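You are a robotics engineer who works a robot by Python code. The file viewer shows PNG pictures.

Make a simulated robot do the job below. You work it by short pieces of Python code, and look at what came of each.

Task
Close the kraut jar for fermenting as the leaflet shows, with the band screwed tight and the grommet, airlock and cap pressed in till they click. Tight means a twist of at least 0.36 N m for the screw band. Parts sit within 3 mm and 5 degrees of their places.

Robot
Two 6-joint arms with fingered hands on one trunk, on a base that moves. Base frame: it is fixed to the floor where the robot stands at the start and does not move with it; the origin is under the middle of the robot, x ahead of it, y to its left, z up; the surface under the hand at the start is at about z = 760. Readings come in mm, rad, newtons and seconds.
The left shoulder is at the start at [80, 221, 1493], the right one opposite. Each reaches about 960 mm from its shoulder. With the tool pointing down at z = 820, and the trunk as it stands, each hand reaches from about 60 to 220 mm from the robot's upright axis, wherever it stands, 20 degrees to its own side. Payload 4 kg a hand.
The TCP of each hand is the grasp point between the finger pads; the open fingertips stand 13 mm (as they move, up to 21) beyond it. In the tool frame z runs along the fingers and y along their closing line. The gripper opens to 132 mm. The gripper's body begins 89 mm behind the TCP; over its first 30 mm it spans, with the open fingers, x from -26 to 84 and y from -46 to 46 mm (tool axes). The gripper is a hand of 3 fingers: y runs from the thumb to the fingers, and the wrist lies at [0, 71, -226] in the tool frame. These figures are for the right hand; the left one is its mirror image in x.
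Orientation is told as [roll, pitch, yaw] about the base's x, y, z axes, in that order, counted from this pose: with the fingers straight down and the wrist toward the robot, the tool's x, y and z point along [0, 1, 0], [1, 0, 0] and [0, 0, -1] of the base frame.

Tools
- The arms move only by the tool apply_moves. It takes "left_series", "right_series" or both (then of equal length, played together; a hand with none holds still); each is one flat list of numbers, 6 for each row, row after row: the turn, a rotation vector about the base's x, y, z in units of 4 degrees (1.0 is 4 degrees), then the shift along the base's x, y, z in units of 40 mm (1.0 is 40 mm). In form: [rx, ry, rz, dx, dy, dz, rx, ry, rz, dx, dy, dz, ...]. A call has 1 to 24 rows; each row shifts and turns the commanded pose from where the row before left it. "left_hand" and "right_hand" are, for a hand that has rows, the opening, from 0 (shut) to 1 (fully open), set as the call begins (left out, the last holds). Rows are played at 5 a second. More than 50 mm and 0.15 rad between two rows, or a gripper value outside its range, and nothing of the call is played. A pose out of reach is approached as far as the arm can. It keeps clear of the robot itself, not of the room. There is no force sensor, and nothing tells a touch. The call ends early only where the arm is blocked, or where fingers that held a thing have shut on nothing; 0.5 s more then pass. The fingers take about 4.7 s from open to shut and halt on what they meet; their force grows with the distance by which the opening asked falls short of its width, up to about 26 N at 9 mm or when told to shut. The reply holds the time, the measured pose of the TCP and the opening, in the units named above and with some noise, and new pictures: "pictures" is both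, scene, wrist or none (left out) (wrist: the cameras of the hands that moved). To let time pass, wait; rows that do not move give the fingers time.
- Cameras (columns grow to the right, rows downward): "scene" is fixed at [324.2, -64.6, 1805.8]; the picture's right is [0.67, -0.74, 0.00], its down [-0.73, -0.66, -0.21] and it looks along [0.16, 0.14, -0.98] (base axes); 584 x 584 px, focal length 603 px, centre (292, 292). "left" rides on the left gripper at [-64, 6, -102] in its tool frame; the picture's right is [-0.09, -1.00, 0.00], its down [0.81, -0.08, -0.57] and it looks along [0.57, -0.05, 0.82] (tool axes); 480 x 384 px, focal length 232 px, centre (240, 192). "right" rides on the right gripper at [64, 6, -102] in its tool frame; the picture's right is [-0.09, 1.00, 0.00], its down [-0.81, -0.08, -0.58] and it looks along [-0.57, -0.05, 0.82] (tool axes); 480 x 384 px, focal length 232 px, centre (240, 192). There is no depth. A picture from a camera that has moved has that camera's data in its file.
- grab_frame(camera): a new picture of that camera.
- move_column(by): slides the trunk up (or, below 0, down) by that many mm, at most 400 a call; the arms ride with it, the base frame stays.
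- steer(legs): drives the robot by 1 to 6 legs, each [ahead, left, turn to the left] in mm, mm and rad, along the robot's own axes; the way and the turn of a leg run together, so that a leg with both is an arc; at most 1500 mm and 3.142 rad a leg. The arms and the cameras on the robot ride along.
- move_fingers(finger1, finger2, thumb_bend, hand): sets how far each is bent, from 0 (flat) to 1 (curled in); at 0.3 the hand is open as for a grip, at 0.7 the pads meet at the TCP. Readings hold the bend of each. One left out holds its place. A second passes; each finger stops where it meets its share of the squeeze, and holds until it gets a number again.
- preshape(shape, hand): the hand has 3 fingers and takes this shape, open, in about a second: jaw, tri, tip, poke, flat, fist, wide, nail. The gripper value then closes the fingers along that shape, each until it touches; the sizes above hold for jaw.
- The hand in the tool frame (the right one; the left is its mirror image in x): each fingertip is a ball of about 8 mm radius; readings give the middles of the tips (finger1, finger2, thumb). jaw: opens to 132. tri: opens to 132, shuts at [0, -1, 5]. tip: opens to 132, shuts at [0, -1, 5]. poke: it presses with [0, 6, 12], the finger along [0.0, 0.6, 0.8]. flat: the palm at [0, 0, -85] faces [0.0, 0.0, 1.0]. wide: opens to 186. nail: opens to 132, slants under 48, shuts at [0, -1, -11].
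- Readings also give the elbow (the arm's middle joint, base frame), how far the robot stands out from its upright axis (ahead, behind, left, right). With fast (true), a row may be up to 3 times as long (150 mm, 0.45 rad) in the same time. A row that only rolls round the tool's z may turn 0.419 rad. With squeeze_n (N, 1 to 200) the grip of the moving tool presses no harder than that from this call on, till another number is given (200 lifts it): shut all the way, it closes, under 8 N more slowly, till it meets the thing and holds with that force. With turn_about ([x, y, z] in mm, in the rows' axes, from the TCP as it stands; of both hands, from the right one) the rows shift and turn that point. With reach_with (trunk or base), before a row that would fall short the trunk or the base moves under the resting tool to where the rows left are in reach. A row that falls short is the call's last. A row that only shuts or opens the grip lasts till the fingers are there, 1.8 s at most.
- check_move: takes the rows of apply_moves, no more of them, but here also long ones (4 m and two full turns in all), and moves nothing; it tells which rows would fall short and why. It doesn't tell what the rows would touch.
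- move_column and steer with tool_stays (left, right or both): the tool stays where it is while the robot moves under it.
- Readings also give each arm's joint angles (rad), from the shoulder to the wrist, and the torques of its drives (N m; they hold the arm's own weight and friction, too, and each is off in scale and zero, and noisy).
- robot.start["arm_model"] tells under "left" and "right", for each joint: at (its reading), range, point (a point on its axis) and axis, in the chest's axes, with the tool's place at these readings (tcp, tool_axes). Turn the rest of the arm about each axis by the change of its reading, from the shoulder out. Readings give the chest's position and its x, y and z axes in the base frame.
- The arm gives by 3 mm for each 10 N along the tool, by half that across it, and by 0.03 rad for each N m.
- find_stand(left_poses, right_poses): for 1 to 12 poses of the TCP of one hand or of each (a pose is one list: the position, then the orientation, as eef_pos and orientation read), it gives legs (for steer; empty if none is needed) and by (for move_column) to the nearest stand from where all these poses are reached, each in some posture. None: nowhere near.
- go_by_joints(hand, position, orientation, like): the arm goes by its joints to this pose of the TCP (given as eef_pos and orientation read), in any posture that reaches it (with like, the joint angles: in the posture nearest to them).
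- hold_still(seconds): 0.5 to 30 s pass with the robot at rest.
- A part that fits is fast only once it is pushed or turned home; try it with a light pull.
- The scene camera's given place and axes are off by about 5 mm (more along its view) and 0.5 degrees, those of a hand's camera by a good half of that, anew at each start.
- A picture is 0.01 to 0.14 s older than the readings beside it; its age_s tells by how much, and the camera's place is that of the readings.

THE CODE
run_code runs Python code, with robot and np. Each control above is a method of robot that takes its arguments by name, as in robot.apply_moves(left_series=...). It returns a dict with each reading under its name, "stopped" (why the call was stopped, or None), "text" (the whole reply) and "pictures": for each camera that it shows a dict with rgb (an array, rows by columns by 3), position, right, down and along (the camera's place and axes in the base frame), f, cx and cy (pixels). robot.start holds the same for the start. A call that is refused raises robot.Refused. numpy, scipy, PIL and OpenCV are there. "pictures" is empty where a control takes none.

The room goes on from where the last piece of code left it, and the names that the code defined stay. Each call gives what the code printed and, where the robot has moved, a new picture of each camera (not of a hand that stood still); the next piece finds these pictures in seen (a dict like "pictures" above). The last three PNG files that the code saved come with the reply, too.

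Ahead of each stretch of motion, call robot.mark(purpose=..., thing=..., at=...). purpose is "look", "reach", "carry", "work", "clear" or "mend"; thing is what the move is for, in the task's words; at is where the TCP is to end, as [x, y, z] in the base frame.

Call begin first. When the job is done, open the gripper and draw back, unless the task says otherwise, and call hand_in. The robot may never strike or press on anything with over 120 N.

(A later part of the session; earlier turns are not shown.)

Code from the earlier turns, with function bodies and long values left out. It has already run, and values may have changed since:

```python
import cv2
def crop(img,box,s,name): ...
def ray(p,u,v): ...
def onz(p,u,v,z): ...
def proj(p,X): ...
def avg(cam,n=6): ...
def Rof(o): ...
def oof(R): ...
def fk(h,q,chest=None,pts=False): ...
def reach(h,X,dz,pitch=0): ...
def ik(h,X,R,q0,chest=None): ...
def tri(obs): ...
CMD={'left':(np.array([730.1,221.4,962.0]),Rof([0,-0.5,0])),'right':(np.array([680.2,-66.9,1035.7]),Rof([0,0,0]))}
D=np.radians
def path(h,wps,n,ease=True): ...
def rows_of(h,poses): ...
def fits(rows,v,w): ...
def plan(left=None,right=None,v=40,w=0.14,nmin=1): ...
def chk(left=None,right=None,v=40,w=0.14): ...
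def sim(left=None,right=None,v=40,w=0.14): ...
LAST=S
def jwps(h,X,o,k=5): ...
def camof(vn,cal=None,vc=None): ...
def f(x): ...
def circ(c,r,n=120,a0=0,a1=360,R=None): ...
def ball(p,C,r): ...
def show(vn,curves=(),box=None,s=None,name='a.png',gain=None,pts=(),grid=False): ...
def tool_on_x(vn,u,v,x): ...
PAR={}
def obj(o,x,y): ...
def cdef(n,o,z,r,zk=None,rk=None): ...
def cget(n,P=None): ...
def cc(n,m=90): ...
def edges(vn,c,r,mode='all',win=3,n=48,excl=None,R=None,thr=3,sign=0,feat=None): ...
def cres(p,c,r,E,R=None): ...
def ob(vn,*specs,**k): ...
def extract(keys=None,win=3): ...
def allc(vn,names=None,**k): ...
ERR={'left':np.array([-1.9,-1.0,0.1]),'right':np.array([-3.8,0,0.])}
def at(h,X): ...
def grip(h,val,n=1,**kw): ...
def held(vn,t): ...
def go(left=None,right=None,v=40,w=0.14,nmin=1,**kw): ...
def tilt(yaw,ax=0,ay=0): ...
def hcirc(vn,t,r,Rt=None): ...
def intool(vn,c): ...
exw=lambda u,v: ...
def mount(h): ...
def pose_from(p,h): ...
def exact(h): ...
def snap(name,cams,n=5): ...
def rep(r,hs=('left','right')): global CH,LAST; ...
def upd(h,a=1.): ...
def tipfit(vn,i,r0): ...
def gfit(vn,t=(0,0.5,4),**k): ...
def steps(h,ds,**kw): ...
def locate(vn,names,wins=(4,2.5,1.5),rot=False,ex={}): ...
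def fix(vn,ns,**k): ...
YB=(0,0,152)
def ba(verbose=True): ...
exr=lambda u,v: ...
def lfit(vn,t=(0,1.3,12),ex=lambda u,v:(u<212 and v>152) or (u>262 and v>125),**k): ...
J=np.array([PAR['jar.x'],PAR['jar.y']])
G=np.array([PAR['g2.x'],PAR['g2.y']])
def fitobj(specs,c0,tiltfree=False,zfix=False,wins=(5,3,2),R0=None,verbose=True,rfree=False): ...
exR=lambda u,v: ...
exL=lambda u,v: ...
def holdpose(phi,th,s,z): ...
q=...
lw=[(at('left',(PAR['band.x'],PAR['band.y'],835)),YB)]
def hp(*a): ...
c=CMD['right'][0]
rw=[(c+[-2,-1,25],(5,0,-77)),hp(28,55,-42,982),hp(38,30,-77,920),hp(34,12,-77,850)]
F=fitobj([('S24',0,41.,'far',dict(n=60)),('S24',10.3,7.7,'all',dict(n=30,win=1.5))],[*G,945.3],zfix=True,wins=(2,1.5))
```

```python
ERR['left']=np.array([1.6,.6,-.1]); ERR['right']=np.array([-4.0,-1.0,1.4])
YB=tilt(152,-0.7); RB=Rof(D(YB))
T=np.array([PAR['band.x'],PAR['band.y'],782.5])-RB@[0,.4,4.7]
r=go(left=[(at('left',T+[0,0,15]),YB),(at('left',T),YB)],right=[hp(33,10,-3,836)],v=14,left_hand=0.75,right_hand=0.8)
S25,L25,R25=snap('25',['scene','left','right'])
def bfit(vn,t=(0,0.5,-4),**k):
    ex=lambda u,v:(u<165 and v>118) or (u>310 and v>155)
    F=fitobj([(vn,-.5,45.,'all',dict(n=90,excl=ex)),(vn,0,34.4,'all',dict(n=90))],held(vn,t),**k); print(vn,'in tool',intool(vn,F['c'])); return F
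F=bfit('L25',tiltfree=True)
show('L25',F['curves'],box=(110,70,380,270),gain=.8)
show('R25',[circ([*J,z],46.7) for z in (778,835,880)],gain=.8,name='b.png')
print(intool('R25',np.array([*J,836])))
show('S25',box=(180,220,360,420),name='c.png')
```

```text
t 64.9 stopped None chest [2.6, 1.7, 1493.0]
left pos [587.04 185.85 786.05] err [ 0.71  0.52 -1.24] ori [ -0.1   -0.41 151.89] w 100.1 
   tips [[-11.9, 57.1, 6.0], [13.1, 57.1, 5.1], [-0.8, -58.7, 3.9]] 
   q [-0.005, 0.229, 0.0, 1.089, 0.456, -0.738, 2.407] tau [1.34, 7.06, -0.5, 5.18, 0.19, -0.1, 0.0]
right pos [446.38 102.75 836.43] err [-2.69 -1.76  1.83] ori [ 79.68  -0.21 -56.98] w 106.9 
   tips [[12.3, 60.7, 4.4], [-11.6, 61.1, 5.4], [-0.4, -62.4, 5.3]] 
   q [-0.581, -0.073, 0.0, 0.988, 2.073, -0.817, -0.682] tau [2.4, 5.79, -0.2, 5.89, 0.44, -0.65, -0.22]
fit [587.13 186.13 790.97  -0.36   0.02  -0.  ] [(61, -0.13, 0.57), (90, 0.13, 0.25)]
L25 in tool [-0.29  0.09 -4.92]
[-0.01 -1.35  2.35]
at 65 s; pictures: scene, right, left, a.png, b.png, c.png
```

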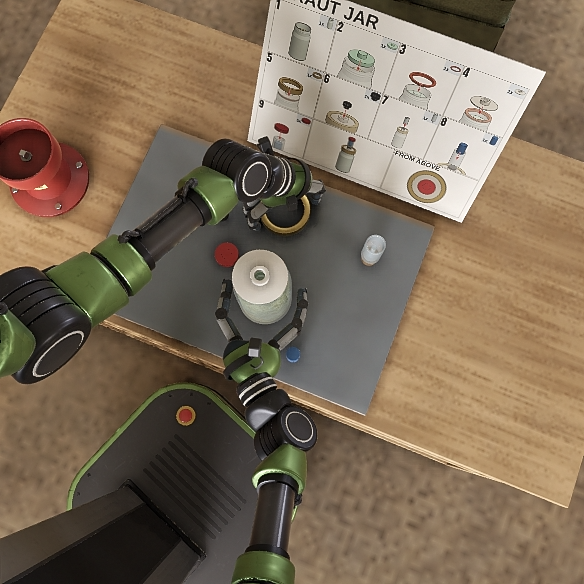

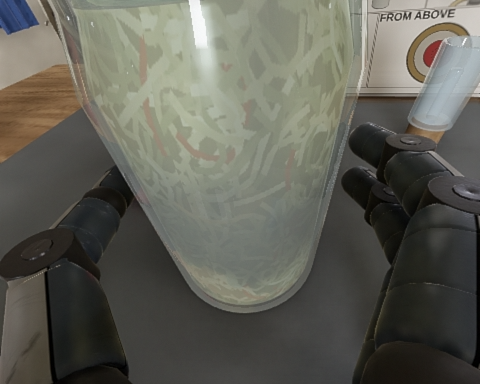

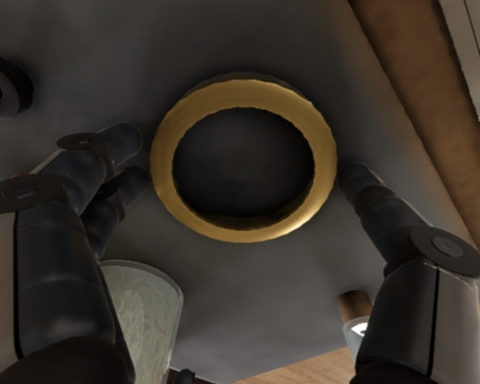

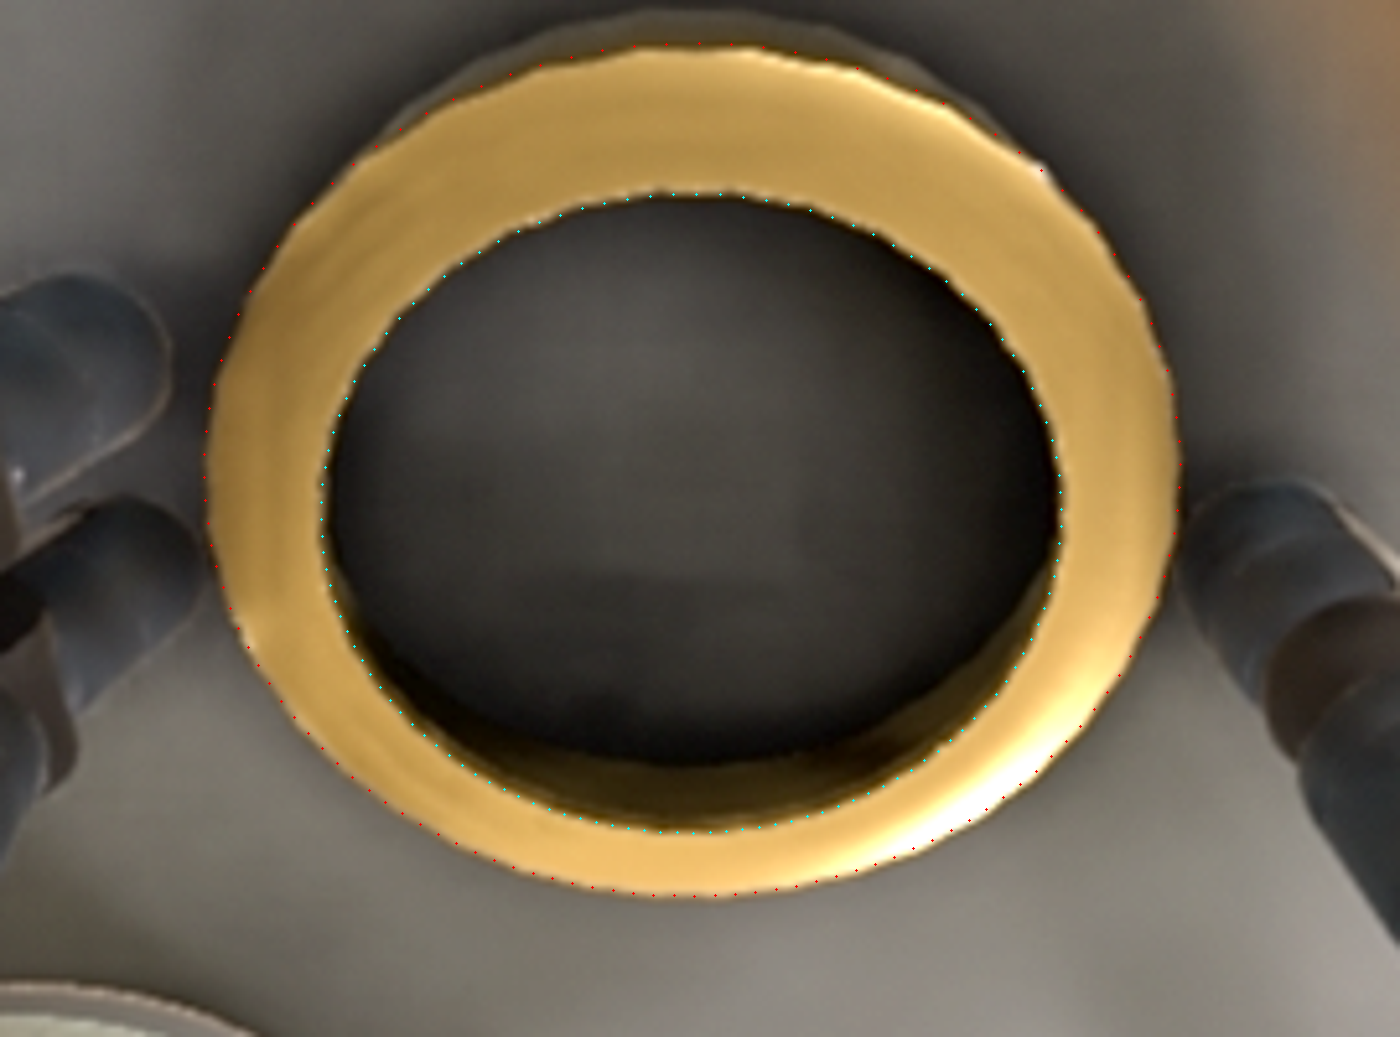

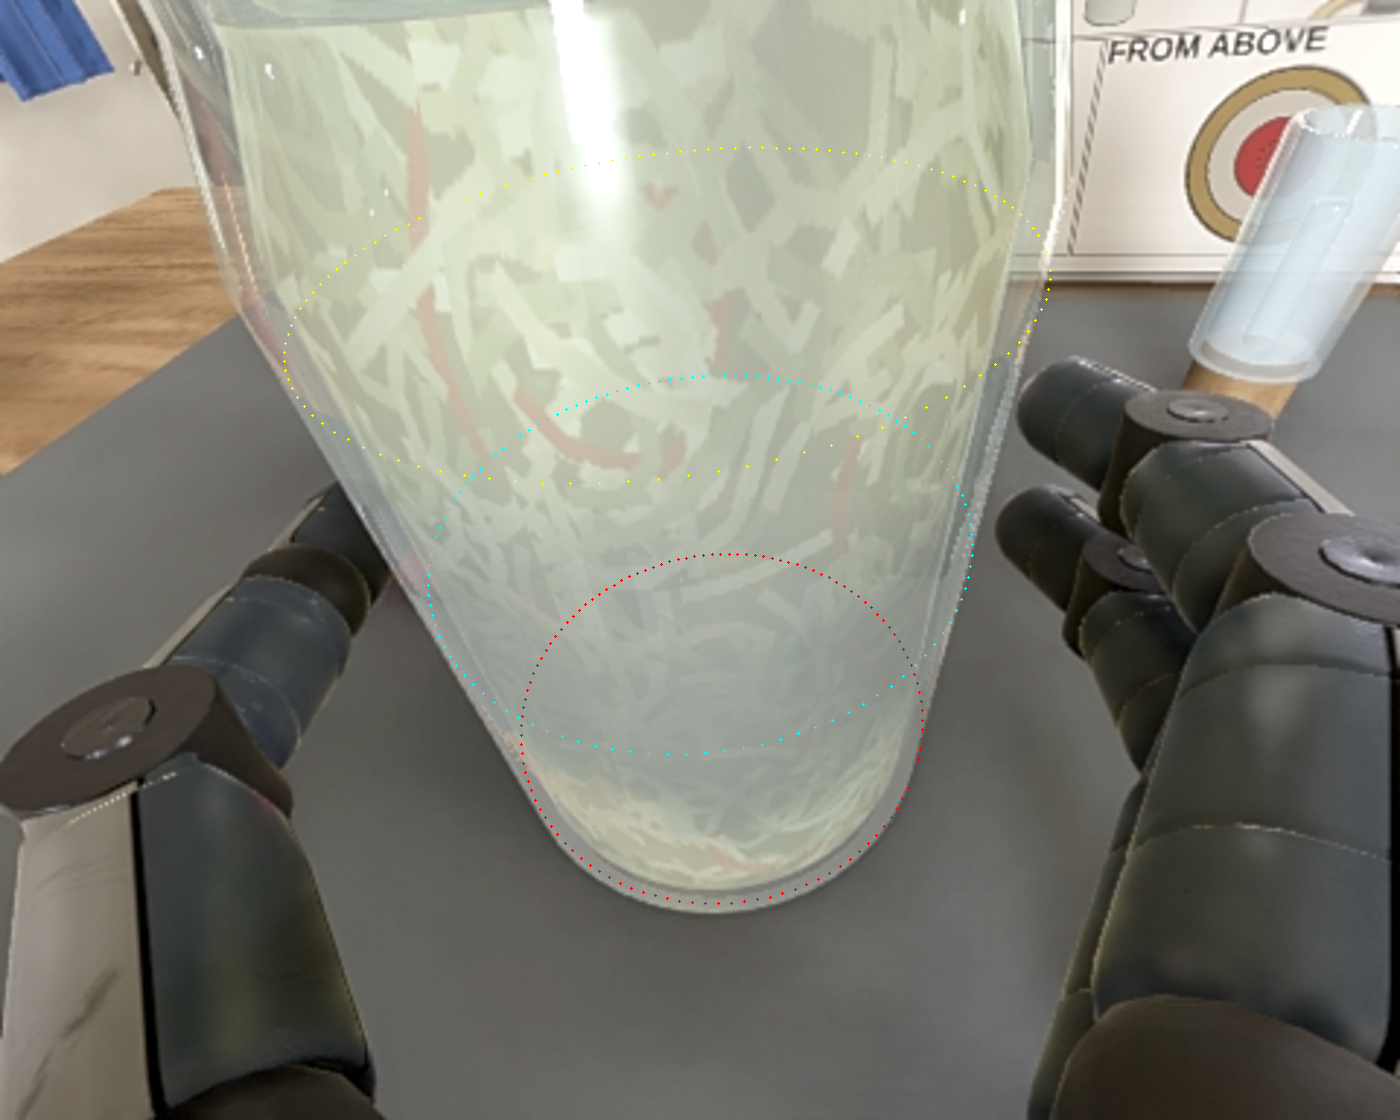

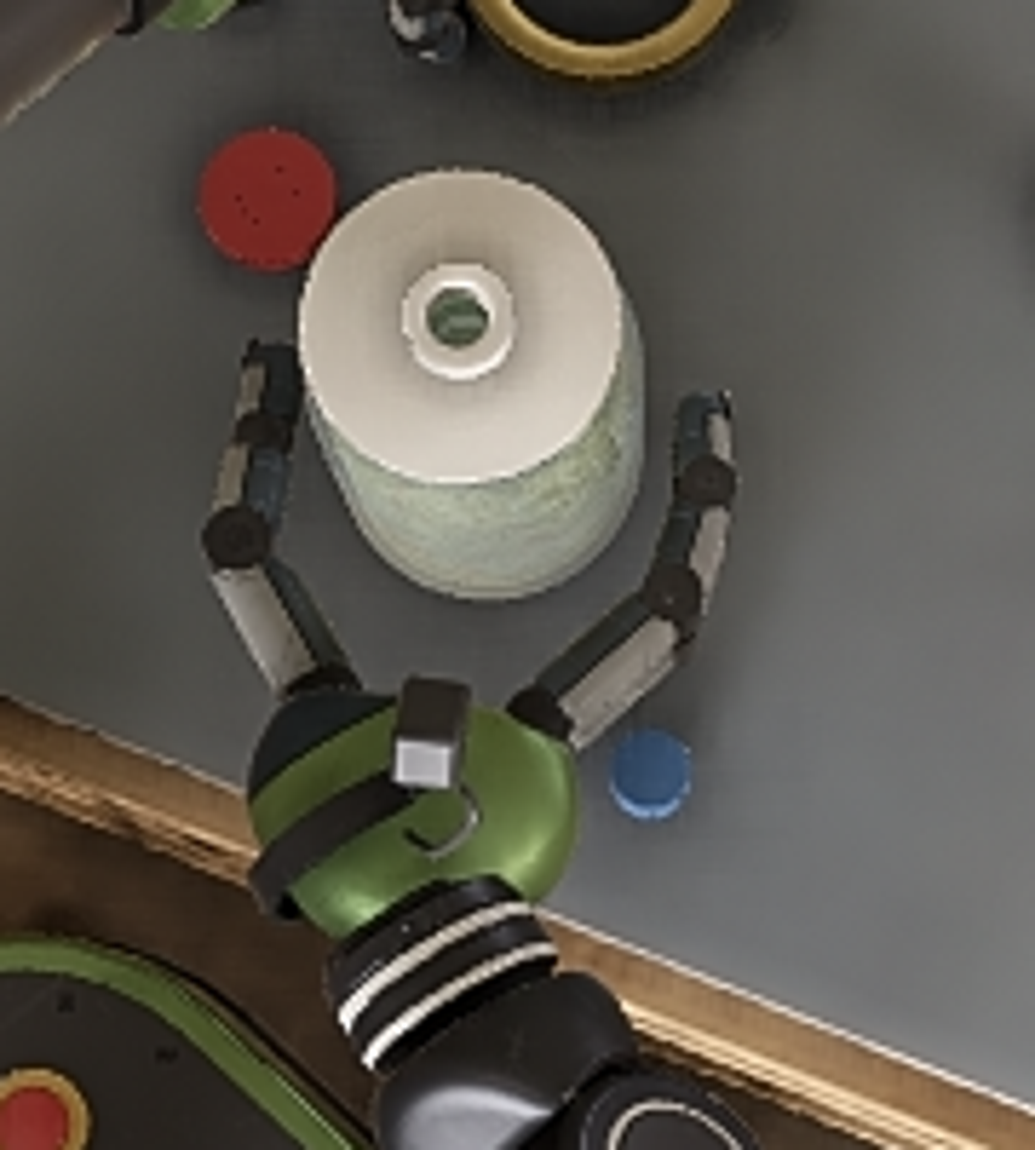

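```python
r=steps('right',[CMD['right'][1]@[0,-1.0,0]],right_hand=0.0,squeeze_n=24)
r=grip('left',0.0,squeeze_n=10)
robot.mark(purpose='carry',thing='screw band',at=[447.5,105,948])
r=steps('left',[(0,0,z) for z in (3,7,10)])
S26,L26,R26=snap('26',['scene','left','right'])
print(LAST['right_fingertips'],LAST['right_width'])
F=bfit('L26',tiltfree=True)
show('L26',F['curves'],box=(110,70,380,270),gain=.8)
FS=fitobj([('S26',0,41.,'far',dict(n=60)),('S26',10.3,7.7,'all',dict(n=30,win=1.5))],[*G,945.3],zfix=True,wins=(3,2,1.5))
show('S26',FS['curves'],box=(180,220,360,420),name='c.png')
```

```text
t 66.5 stopped None chest [2.2, 2.1, 1493.0]
right pos [445.35 102.61 835.36] err [-3.18 -2.74  0.76] ori [ 79.63  -0.16 -57.27] w 83.4 
   tips [[12.4, 50.5, 5.5], [-12.3, 49.0, 5.0], [-0.4, -52.1, 4.3]] 
   q [-0.588, -0.075, 0.0, 0.993, 2.08, -0.808, -0.682] tau [3.88, 5.76, 0.3, 5.66, 0.57, -0.81, -0.22]
t 68.1 stopped None chest [2.4, 2.0, 1493.0]
left pos [586.93 186.16 786.05] err [ 0.6   0.83 -1.24] ori [ -0.1   -0.41 151.88] w 81.9 
   tips [[-11.9, 48.1, 4.0], [12.1, 49.4, 5.2], [-0.3, -50.9, 4.0]] 
   q [-0.005, 0.229, 0.0, 1.089, 0.456, -0.738, 2.407] tau [1.43, 7.63, -0.3, 5.19, 0.26, -0.03, 0.1]
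t 69.3 stopped None chest [2.4, 1.9, 1493.0]
left pos [587.67 187.93 805.84] err [ 1.34  2.6  -1.46] ori [ -0.02  -0.43 151.92] w 81.9 
   tips [[-11.9, 48.1, 4.0], [12.1, 49.4, 5.2], [-0.3, -50.9, 4.0]] 
   q [-0.003, 0.208, 0.0, 1.178, 0.428, -0.801, 2.445] tau [0.14, 6.8, 0.35, 6.35, 0.1, -0.1, 0.17]
[[12.4, 50.5, 5.5], [-12.3, 49.0, 5.0], [-0.4, -52.1, 4.3]] 83.3
fit [587.92 187.8  811.39  -0.22  -0.31  -0.  ] [(61, -0.29, 0.65), (90, 0.14, 0.27)]
L26 in tool [-0.   -0.25 -5.55]
fit [446.11 105.2  945.3    0.    -0.     0.  ] [(31, 0.25, 0.18), (30, 0.0, 0.33)]
at 69 s; pictures: scene, right, left, a.png, c.png
```

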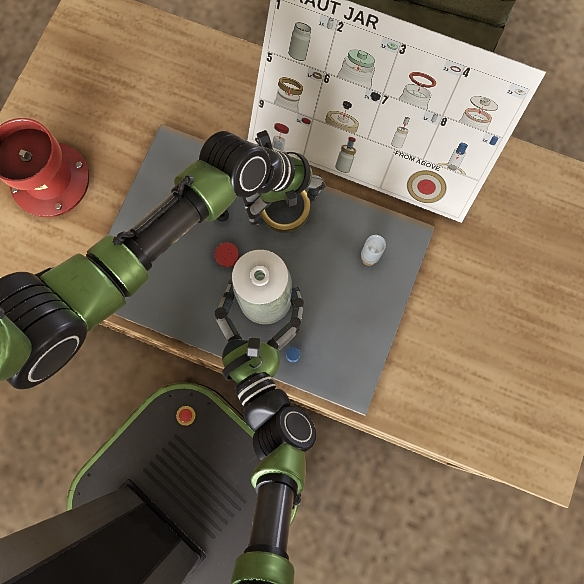

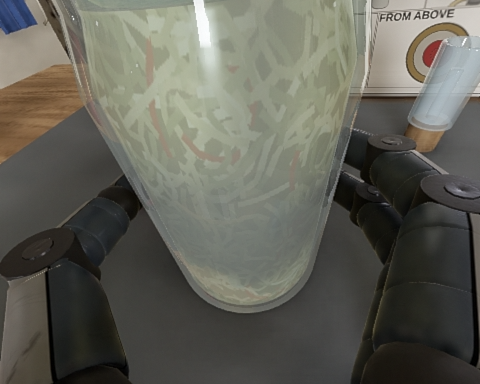

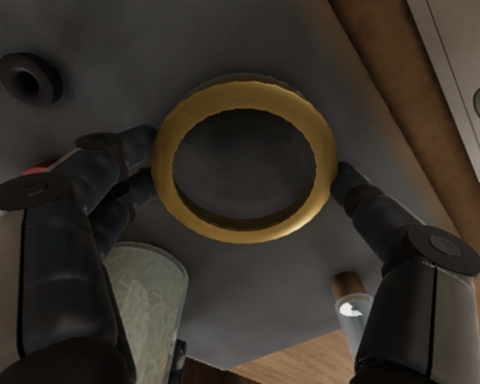

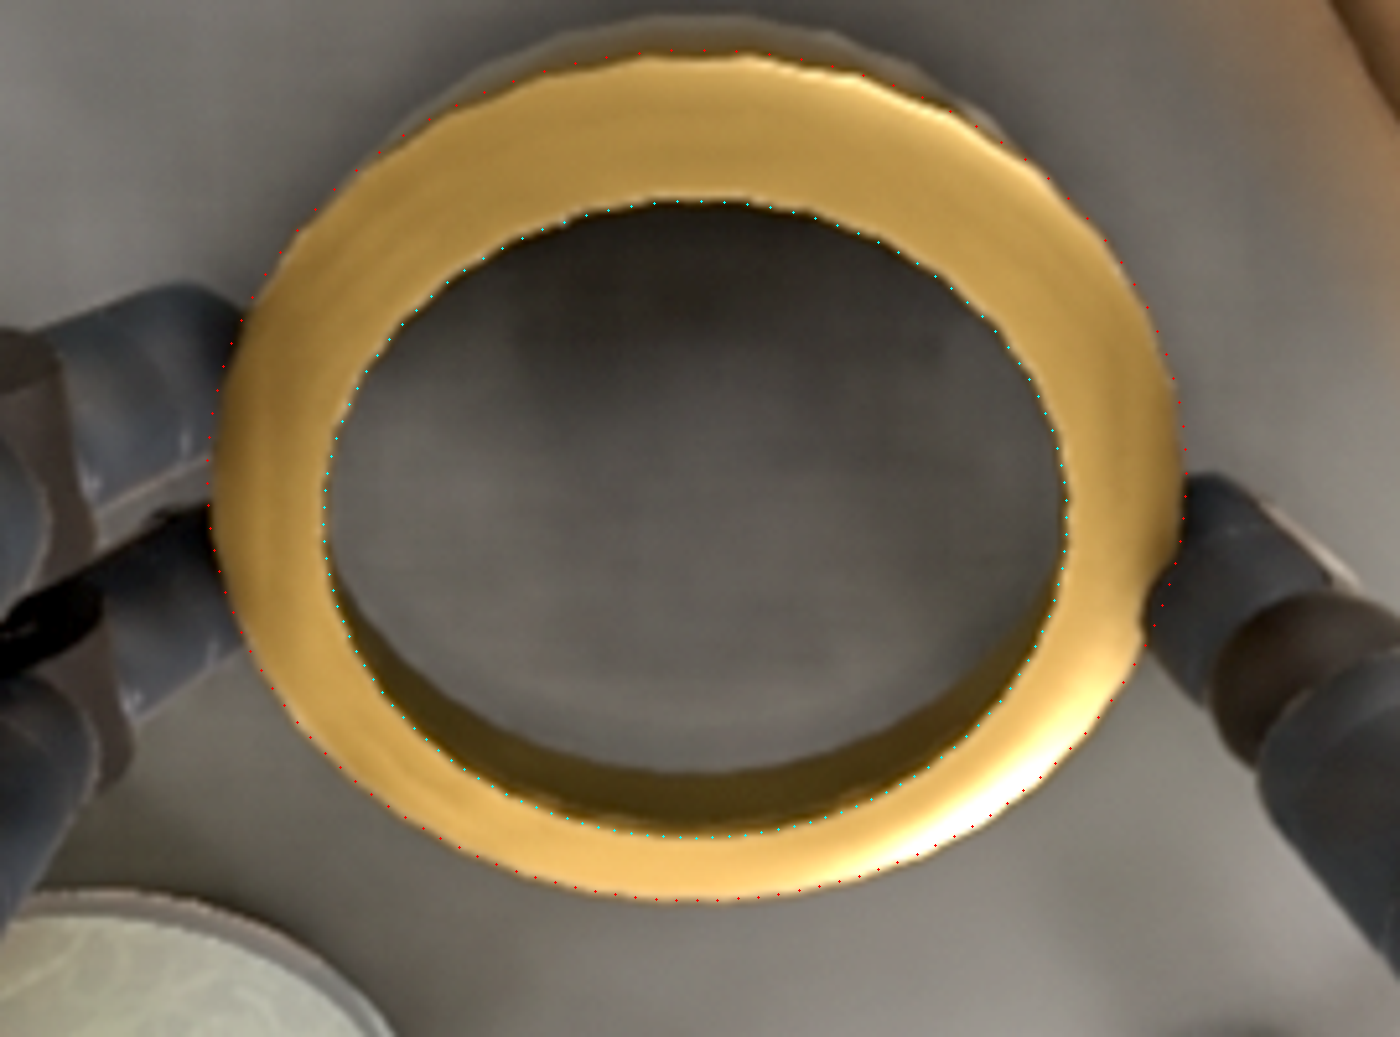

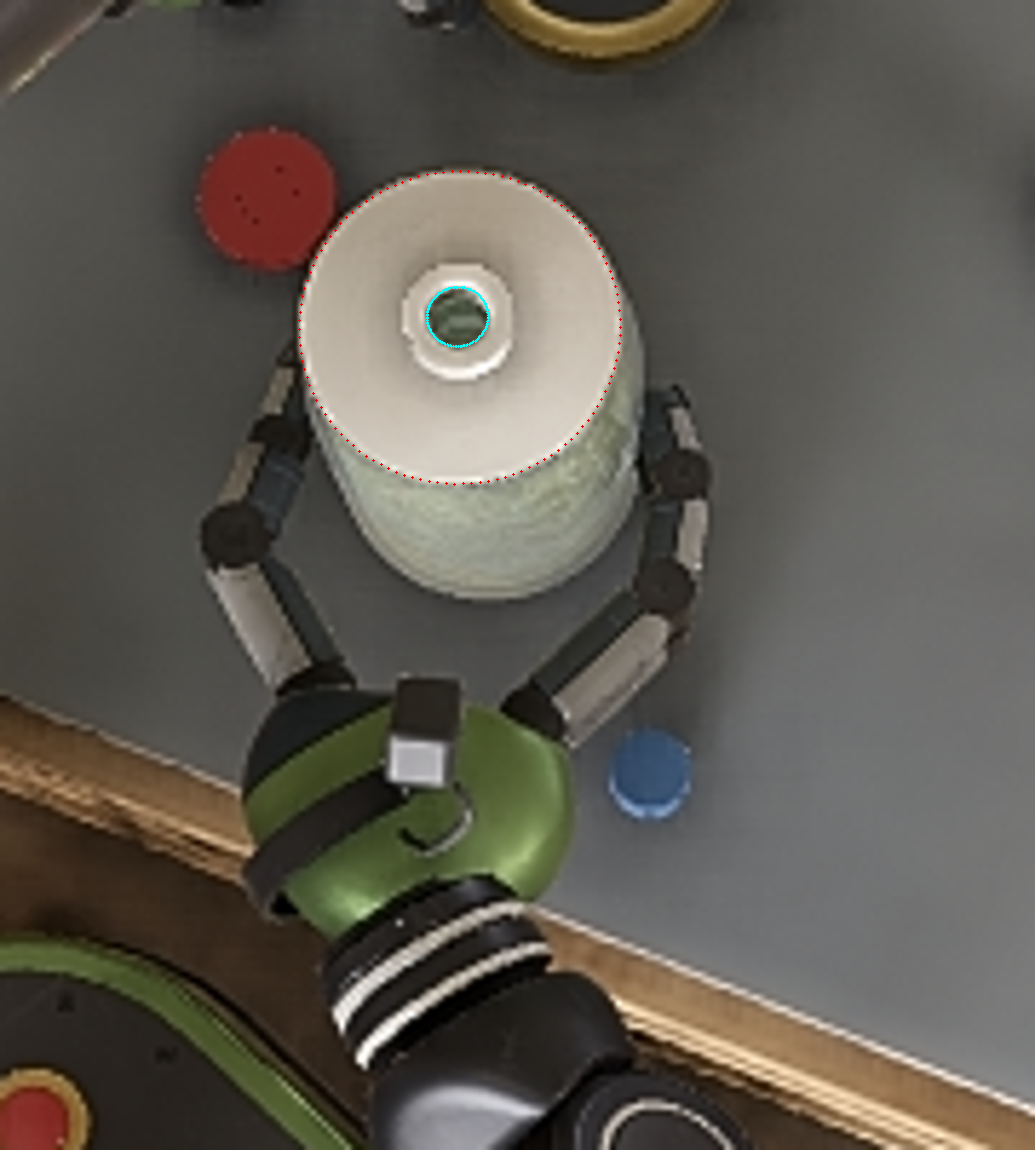

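```python
tb=intool('L26',F['c'])
ERR['left']=np.array([1.0,.6,-.3])
T=np.array([447.2,105.2,970])-RB@tb
r=go(left=[((578,181,900),YB),((545,162,975),YB),((475,121,990),YB),(at('left',T),YB)],v=28)
S27,L27=snap('27',['scene','left'])
fix('L27',['capT'])
F=bfit('L27',tb,tiltfree=True,wins=(2,1.5))
def bossfit(vn,c,zfix=True,ex=None,**k):
    return fitobj([(vn,0,13.9,'far',dict(n=60,excl=ex)),(vn,-.3,7.7,'all',dict(n=40,excl=ex)),(vn,-10,13.9,'near',dict(n=60,excl=ex,win=2))],c,zfix=zfix,**k)
FB=bossfit('L27',[447.2,105.3,955.7],wins=(4,2,1.5))
show('L27',F['curves']+FB['curves']+[circ(FB['c']-[0,0,10.3],40.8)],box=(110,50,380,270),gain=1,pts=FB['E']['L27'])
```

```text
t 72.6 stopped None chest [1.8, 0.6, 1492.4]
left pos [447.5  102.4  965.67] err [ 1.58 -2.34  0.92] ori [ -0.16  -0.5  151.94] w 81.9 
   tips [[-11.9, 48.1, 4.0], [12.1, 49.4, 5.2], [-0.3, -50.9, 4.0]] 
   q [-0.276, -0.15, 0.0, 2.054, 0.143, -1.227, 2.923] tau [0.14, 0.67, -0.54, 5.02, -0.02, -0.07, 0.24]
Traceback (most recent call last):
  File "code50", line 7, in <module>
    fix('L27',['capT'])
    ~~~^^^^^^^^^^^^^^^^
  File "code36", line 3, in fix
    d=locate(vn,ns,**k); p=VIEWS[vn]; p['X']=pose_from(p,p['cam'])[0]+d; print(vn,'true pos',p['X'],'true err',p['X']-p['cmd'][0],'shift',d); return p['X']
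  File "code35", line 9, in locate
    VC[vn]=least_squares(f,VC[vn],loss='soft_l1').x
           ~~~~~~~~~~~~~^^^^^^^^^^^^^^^^^^^^^^^^^
  File "code35", line 8, in f
    q=camof(vn,None,{vn:x}); return np.r_[np.concatenate([cres(q,*cget(n.split(':')[0]),e) for n,e in E.items() if len(e)])/1.,x[:3]/1.5,x[3:]/(1.5 if rot else .3)]
                                          ~~~~~~~~~~~~~~^^^^^^^^^^^^^^^^^^^^^^^^^^^^^^^^^^^^^^^^^^^^^^^^^^^^^^^^^^^^^^^^^^^
ValueError: need at least one array to concatenate
at 73 s; pictures: scene, left
```

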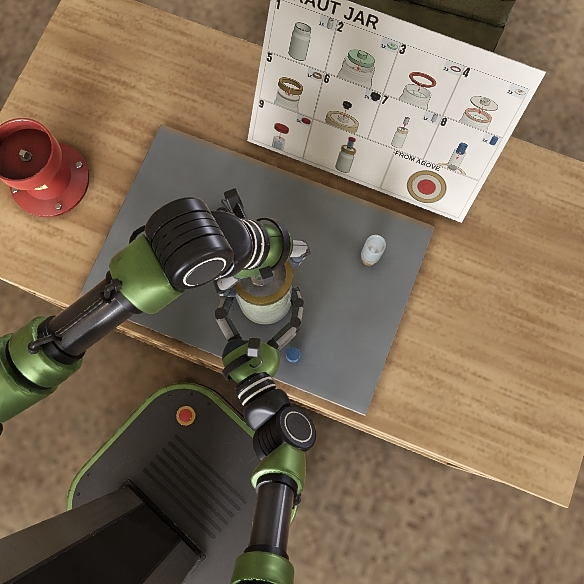

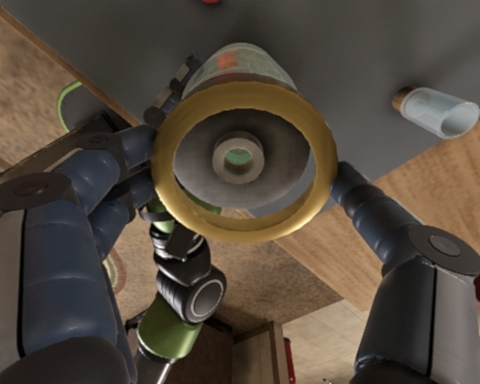

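```python
F=bfit('L27',tb,tiltfree=True,wins=(2,1.5))
def lidfit(vn,c,zfix=True,ex=None,rim=None,**k):
    sp=[(vn,10.3,13.9,'all',dict(n=60,excl=ex,thr=1.5)),(vn,10,7.7,'near',dict(n=40,excl=ex))]
    if rim: sp=[(vn,0,40.8,'far',dict(n=120,excl=rim))]+sp
    return fitobj(sp,c,zfix=zfix,**k)
c0=onz(camof('L27'),238,161,955.7)-[0,0,10.3]
FB=lidfit('L27',c0,wins=(3,2,1.5),rim=lambda u,v:v<160 or u<190)
FB2=lidfit('L27',FB['c'],zfix=False,wins=(1.5,),rim=lambda u,v:v<160 or u<190)
print(F['c']-FB['c'])
show('L27',F['curves']+FB['curves']+[cc('airT'),circ([*J,776],46.5),circ([*J,890],46.7)],box=(110,30,480,270),gain=1,pts=FB['E']['L27'])
```

```text
fit [447.78 102.08 970.92  -0.38   0.25  -0.  ] [(55, -0.65, 0.59), (87, 0.12, 0.45)]
L27 in tool [ 0.14 -0.35 -5.25]
fit [445.81 105.11 945.4   -0.     0.     0.  ] [(44, 0.37, 0.46), (60, 0.0, 0.27), (15, 0.5, 0.27)]
fit [445.91 105.4  945.98  -0.     0.     0.  ] [(44, 0.18, 0.46), (60, -0.12, 0.27), (15, 0.4, 0.26)]
[ 1.96 -3.03 25.52]
at 73 s; pictures: a.png
```

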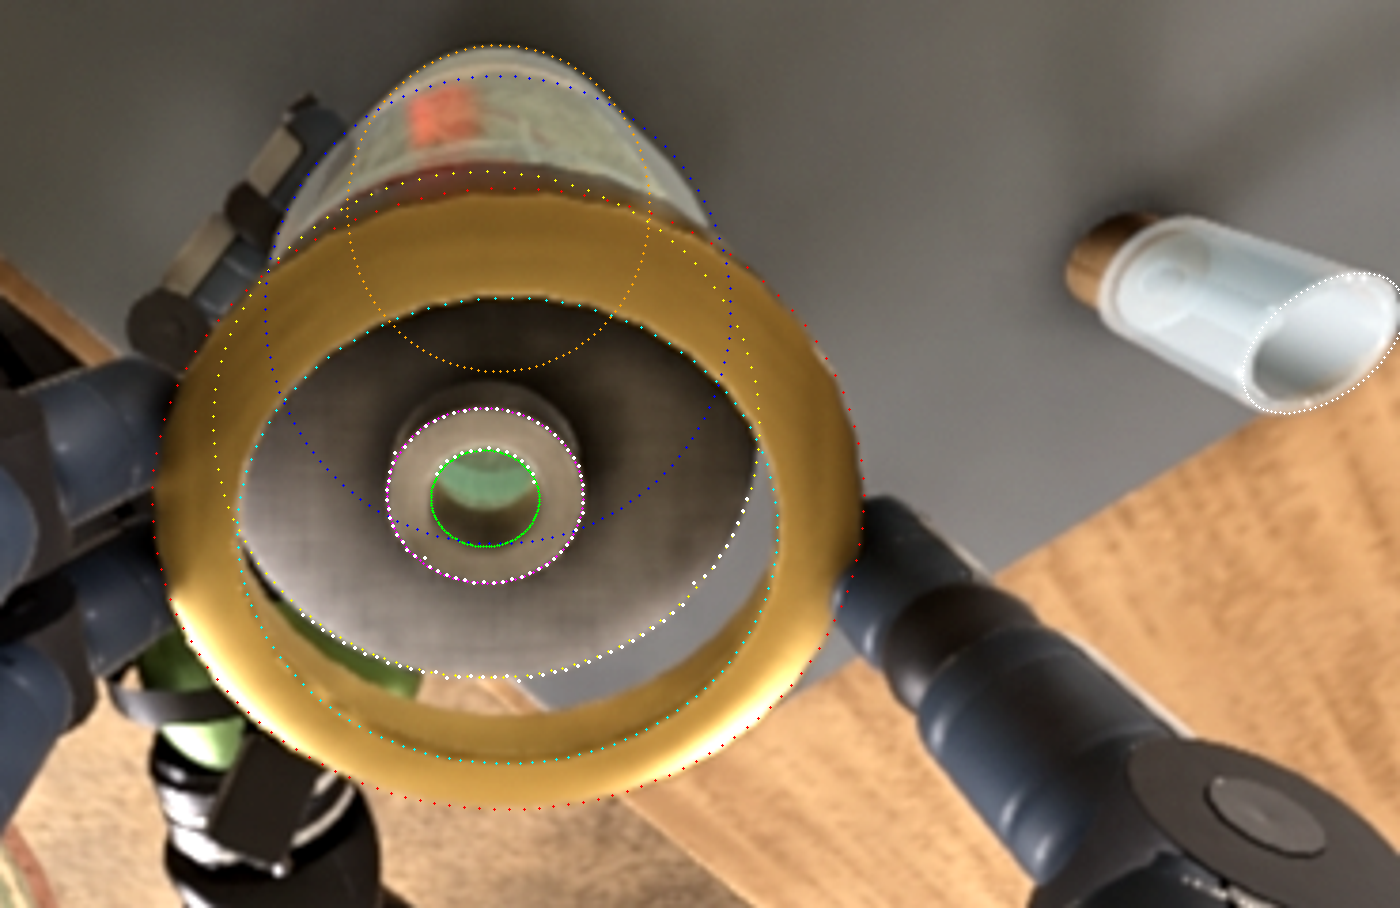

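```python
def bandcheck(name,box=(110,30,480,290)):
    p,=snap(name,['left']); vn='L'+name
    F=bfit(vn,tb,tiltfree=True,wins=(3,2,1.5))
    ib=proj(camof(vn),F['curves'][1]).astype(np.float32)
    rim=lambda u,v:cv2.pointPolygonTest(ib,(float(u),float(v)),True)<14
    FB=lidfit(vn,[446.3,105.3,945.4],wins=(5,3,1.5))
    print('band-lid',F['c']-FB['c'])
    show(vn,F['curves']+FB['curves']+[cc('airT')],box=box,gain=1,pts=FB['E'][vn])
    return F,FB
r=steps('left',[(-.7,1.2,-1.5),(-.4,.7,-1.5)])
F,FB=bandcheck('28')
```

```text
t 73.4 stopped None chest [1.9, 0.6, 1492.4]
left pos [447.84 106.44 961.01] err [ 3.02 -0.21 -0.74] ori [ -0.04  -0.48 151.86] w 81.9 
   tips [[-11.9, 48.1, 4.0], [12.1, 49.4, 5.2], [-0.3, -50.9, 4.0]] 
   q [-0.265, -0.155, 0.0, 2.047, 0.15, -1.218, 2.913] tau [1.65, -0.04, 0.28, 5.36, 0.17, 0.06, 0.02]
fit [448.11 106.22 966.48  -0.28   0.1   -0.  ] [(54, -0.67, 0.62), (87, 0.13, 0.36)]
L28 in tool [ 0.06 -0.29 -5.47]
fit [446.47 106.84 945.4    0.     0.    -0.  ] [(60, -0.01, 0.21), (15, 0.39, 0.1)]
band-lid [ 1.64 -0.61 21.08]
at 73 s; pictures: scene, left, a.png
```

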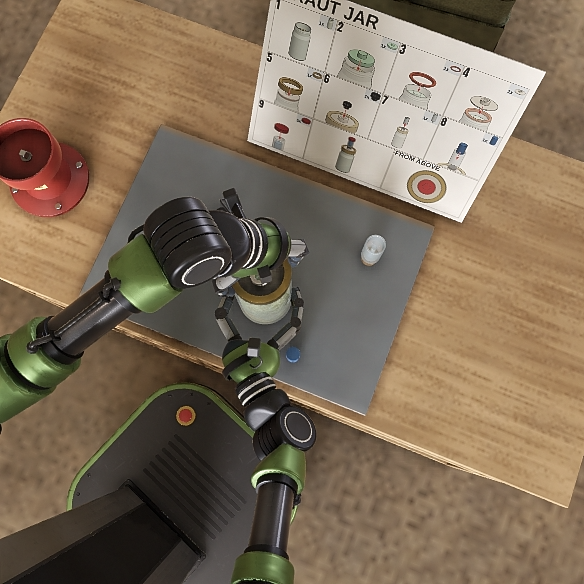

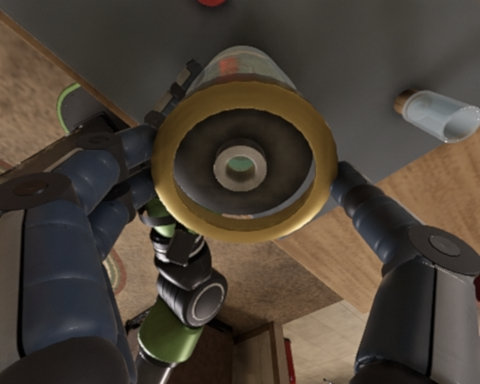

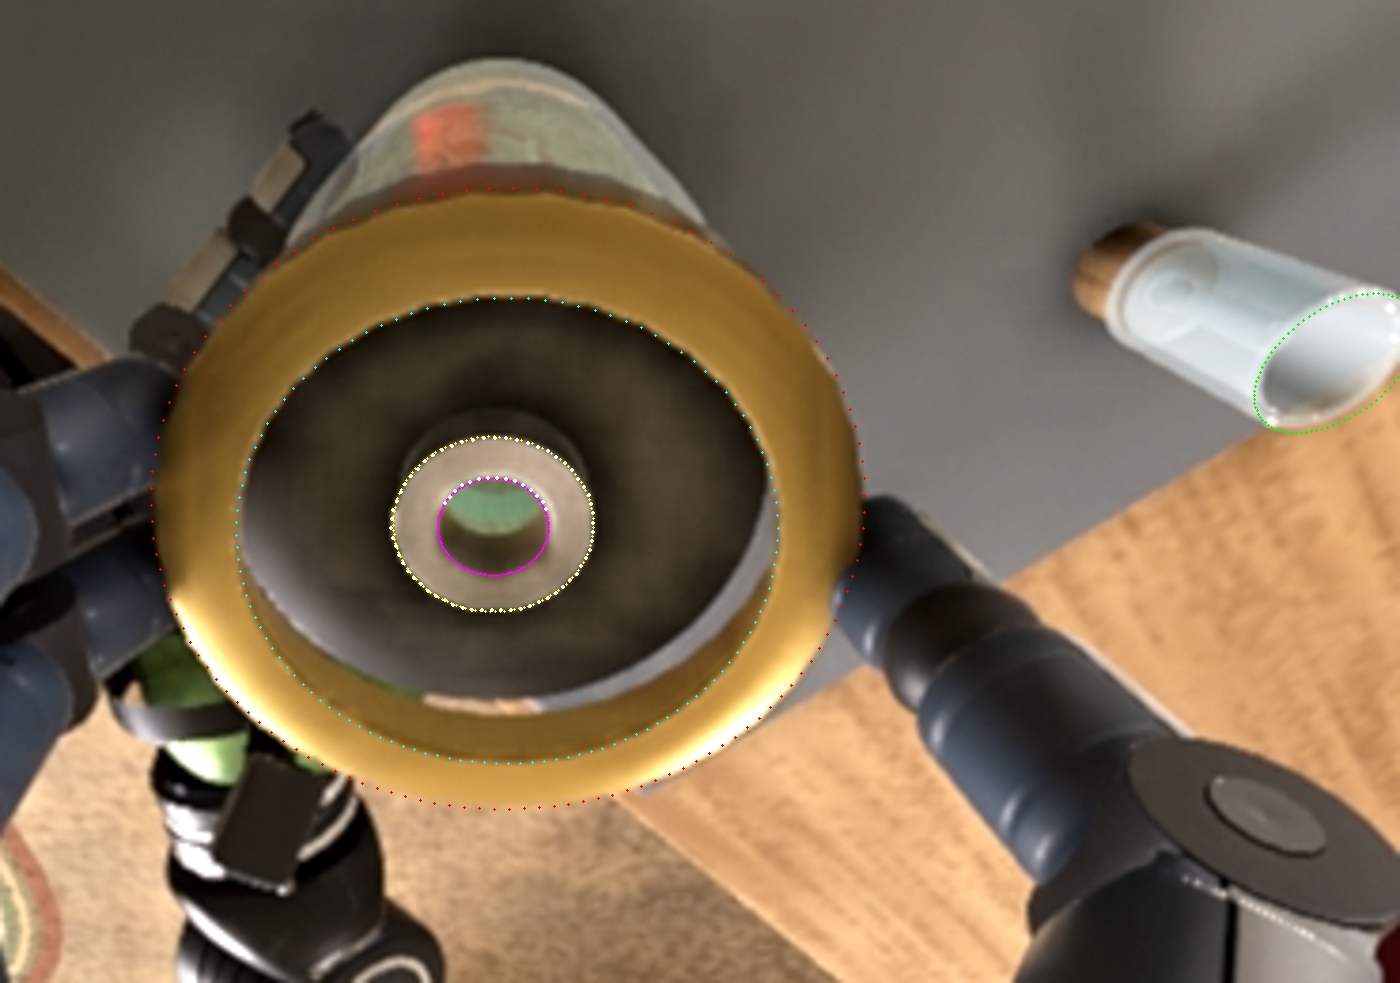

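```python
r=steps('left',[(-1.1,.3,-.3),(-.2,.1,-1.7),(0,0,-3),(0,0,-3.5),(0,0,-3.5)])
F,FB=bandcheck('29')
```

```text
t 74.9 stopped None chest [2.3, 0.2, 1492.4]
left pos [446.92 107.51 950.34] err [3.39 0.46 0.59] ori [ -0.2   -0.39 151.86] w 81.7 
   tips [[-11.7, 47.0, 4.7], [12.4, 47.7, 5.0], [-0.4, -52.1, 3.9]] 
   q [-0.262, -0.168, 0.0, 2.025, 0.155, -1.182, 2.904] tau [0.76, -1.15, -0.5, 4.36, -0.3, -0.46, 0.07]
fit [447.6  105.7  955.13   1.35   2.5   -0.  ] [(58, -0.28, 0.69), (80, 0.24, 0.71)]
L29 in tool [ 1.25 -1.42 -4.81]
fit [446.66 106.04 945.4   -0.     0.     0.  ] [(60, 0.13, 0.22), (16, 0.51, 0.15)]
band-lid [ 0.94 -0.33  9.73]
at 75 s; pictures: scene, left, a.png
```

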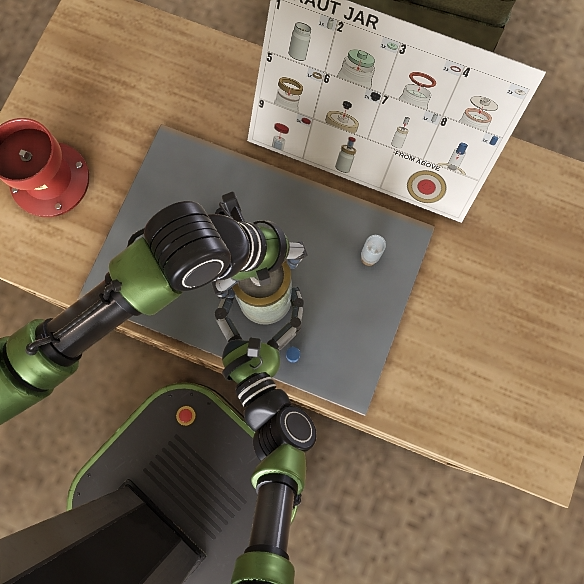

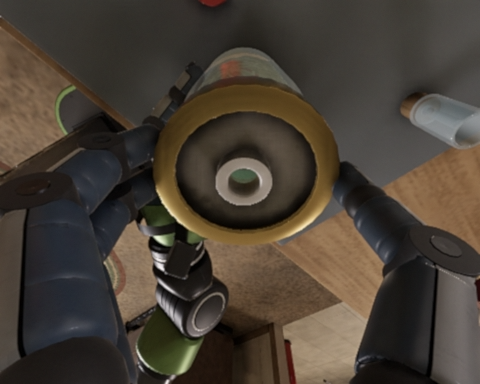

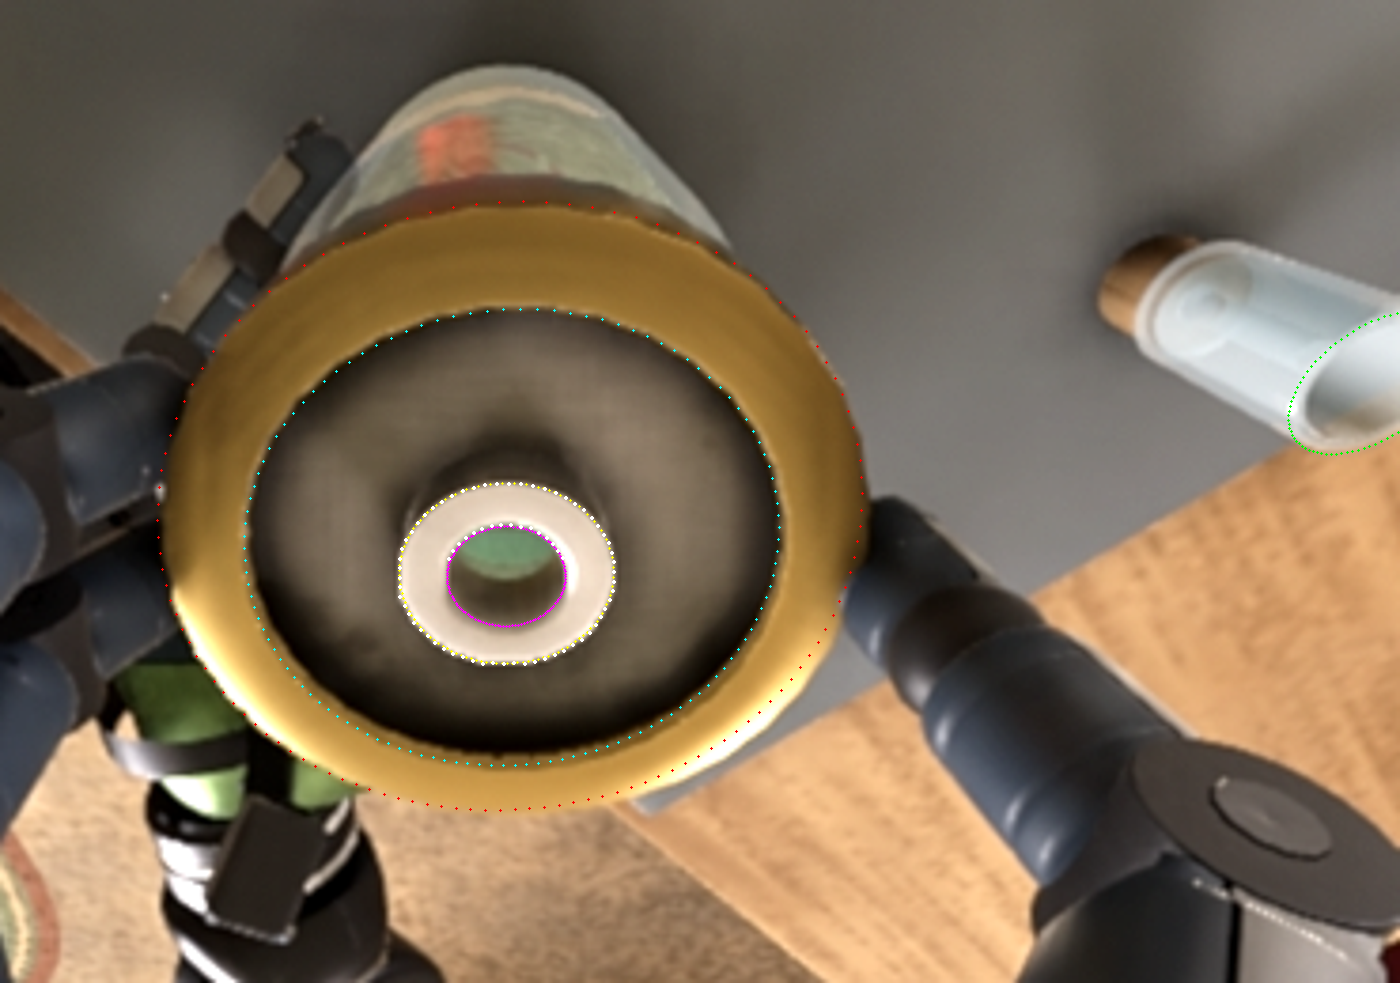

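```python
def bfit(vn,t=(0,0.5,-5),c0=None,**k):
    ex=lambda u,v:(u<168 and 118<v<200) or (u>322 and 155<v<205)
    yel=lambda im:im[...,0]+im[...,1]-2*im[...,2]
    F=fitobj([(vn,-.8,44.8,'far',dict(n=150,excl=ex)),(vn,0,34.4,'near',dict(n=120)),(vn,-.8,44.5,'near',dict(n=60,excl=ex))],held(vn,t) if c0 is None else c0,**k); print(vn,'in tool',intool(vn,F['c'])); return F
for vn in ('L25','L26','L27','L28','L29'): F=bfit(vn,tb,tiltfree=True,wins=(4,2,1.5))
show('L29',F['curves'],box=(130,60,360,260),gain=1,pts=F['E']['L29'])
show('L28',box=(130,60,360,260),gain=1,name='b.png')
print(LAST['right_joint torques'],LAST['right_eef_pos'],LAST['right_fingertips'])
```

```text
fit [587.2  186.29 791.46  -0.6    0.07  -0.  ] [(69, -0.01, 0.23), (28, 0.05, 0.21), (10, -0.2, 0.33)]
L25 in tool [-0.46  0.1  -5.41]
fit [587.96 187.77 811.42  -0.83   0.07  -0.  ] [(70, 0.0, 0.27), (28, 0.01, 0.22), (10, -0.12, 0.39)]
L26 in tool [ 0.01 -0.29 -5.58]
fit [447.76 102.28 971.43  -0.47   0.44  -0.  ] [(68, 0.03, 0.47), (28, 0.11, 0.21), (10, -0.22, 0.41)]
L27 in tool [-0.03 -0.24 -5.76]
fit [448.1  106.36 966.86  -0.41   0.29  -0.  ] [(70, -0.06, 0.51), (28, 0.13, 0.24), (10, -0.2, 0.41)]
L28 in tool [-0.06 -0.21 -5.85]
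fit [447.6  106.16 956.8   -0.37   0.27  -0.  ] [(69, 0.04, 0.53), (29, 0.12, 0.24), (10, -0.43, 0.39)]
L29 in tool [ 0.84 -1.19 -6.47]
[3.8, 5.29, -0.13, 5.92, 0.76, -0.55, -0.26] [443.9, 101.9, 837.2] [[12.4, 50.5, 5.5], [-12.3, 49.0, 5.0], [-0.4, -52.1, 4.3]]
at 75 s; pictures: a.png, b.png
```

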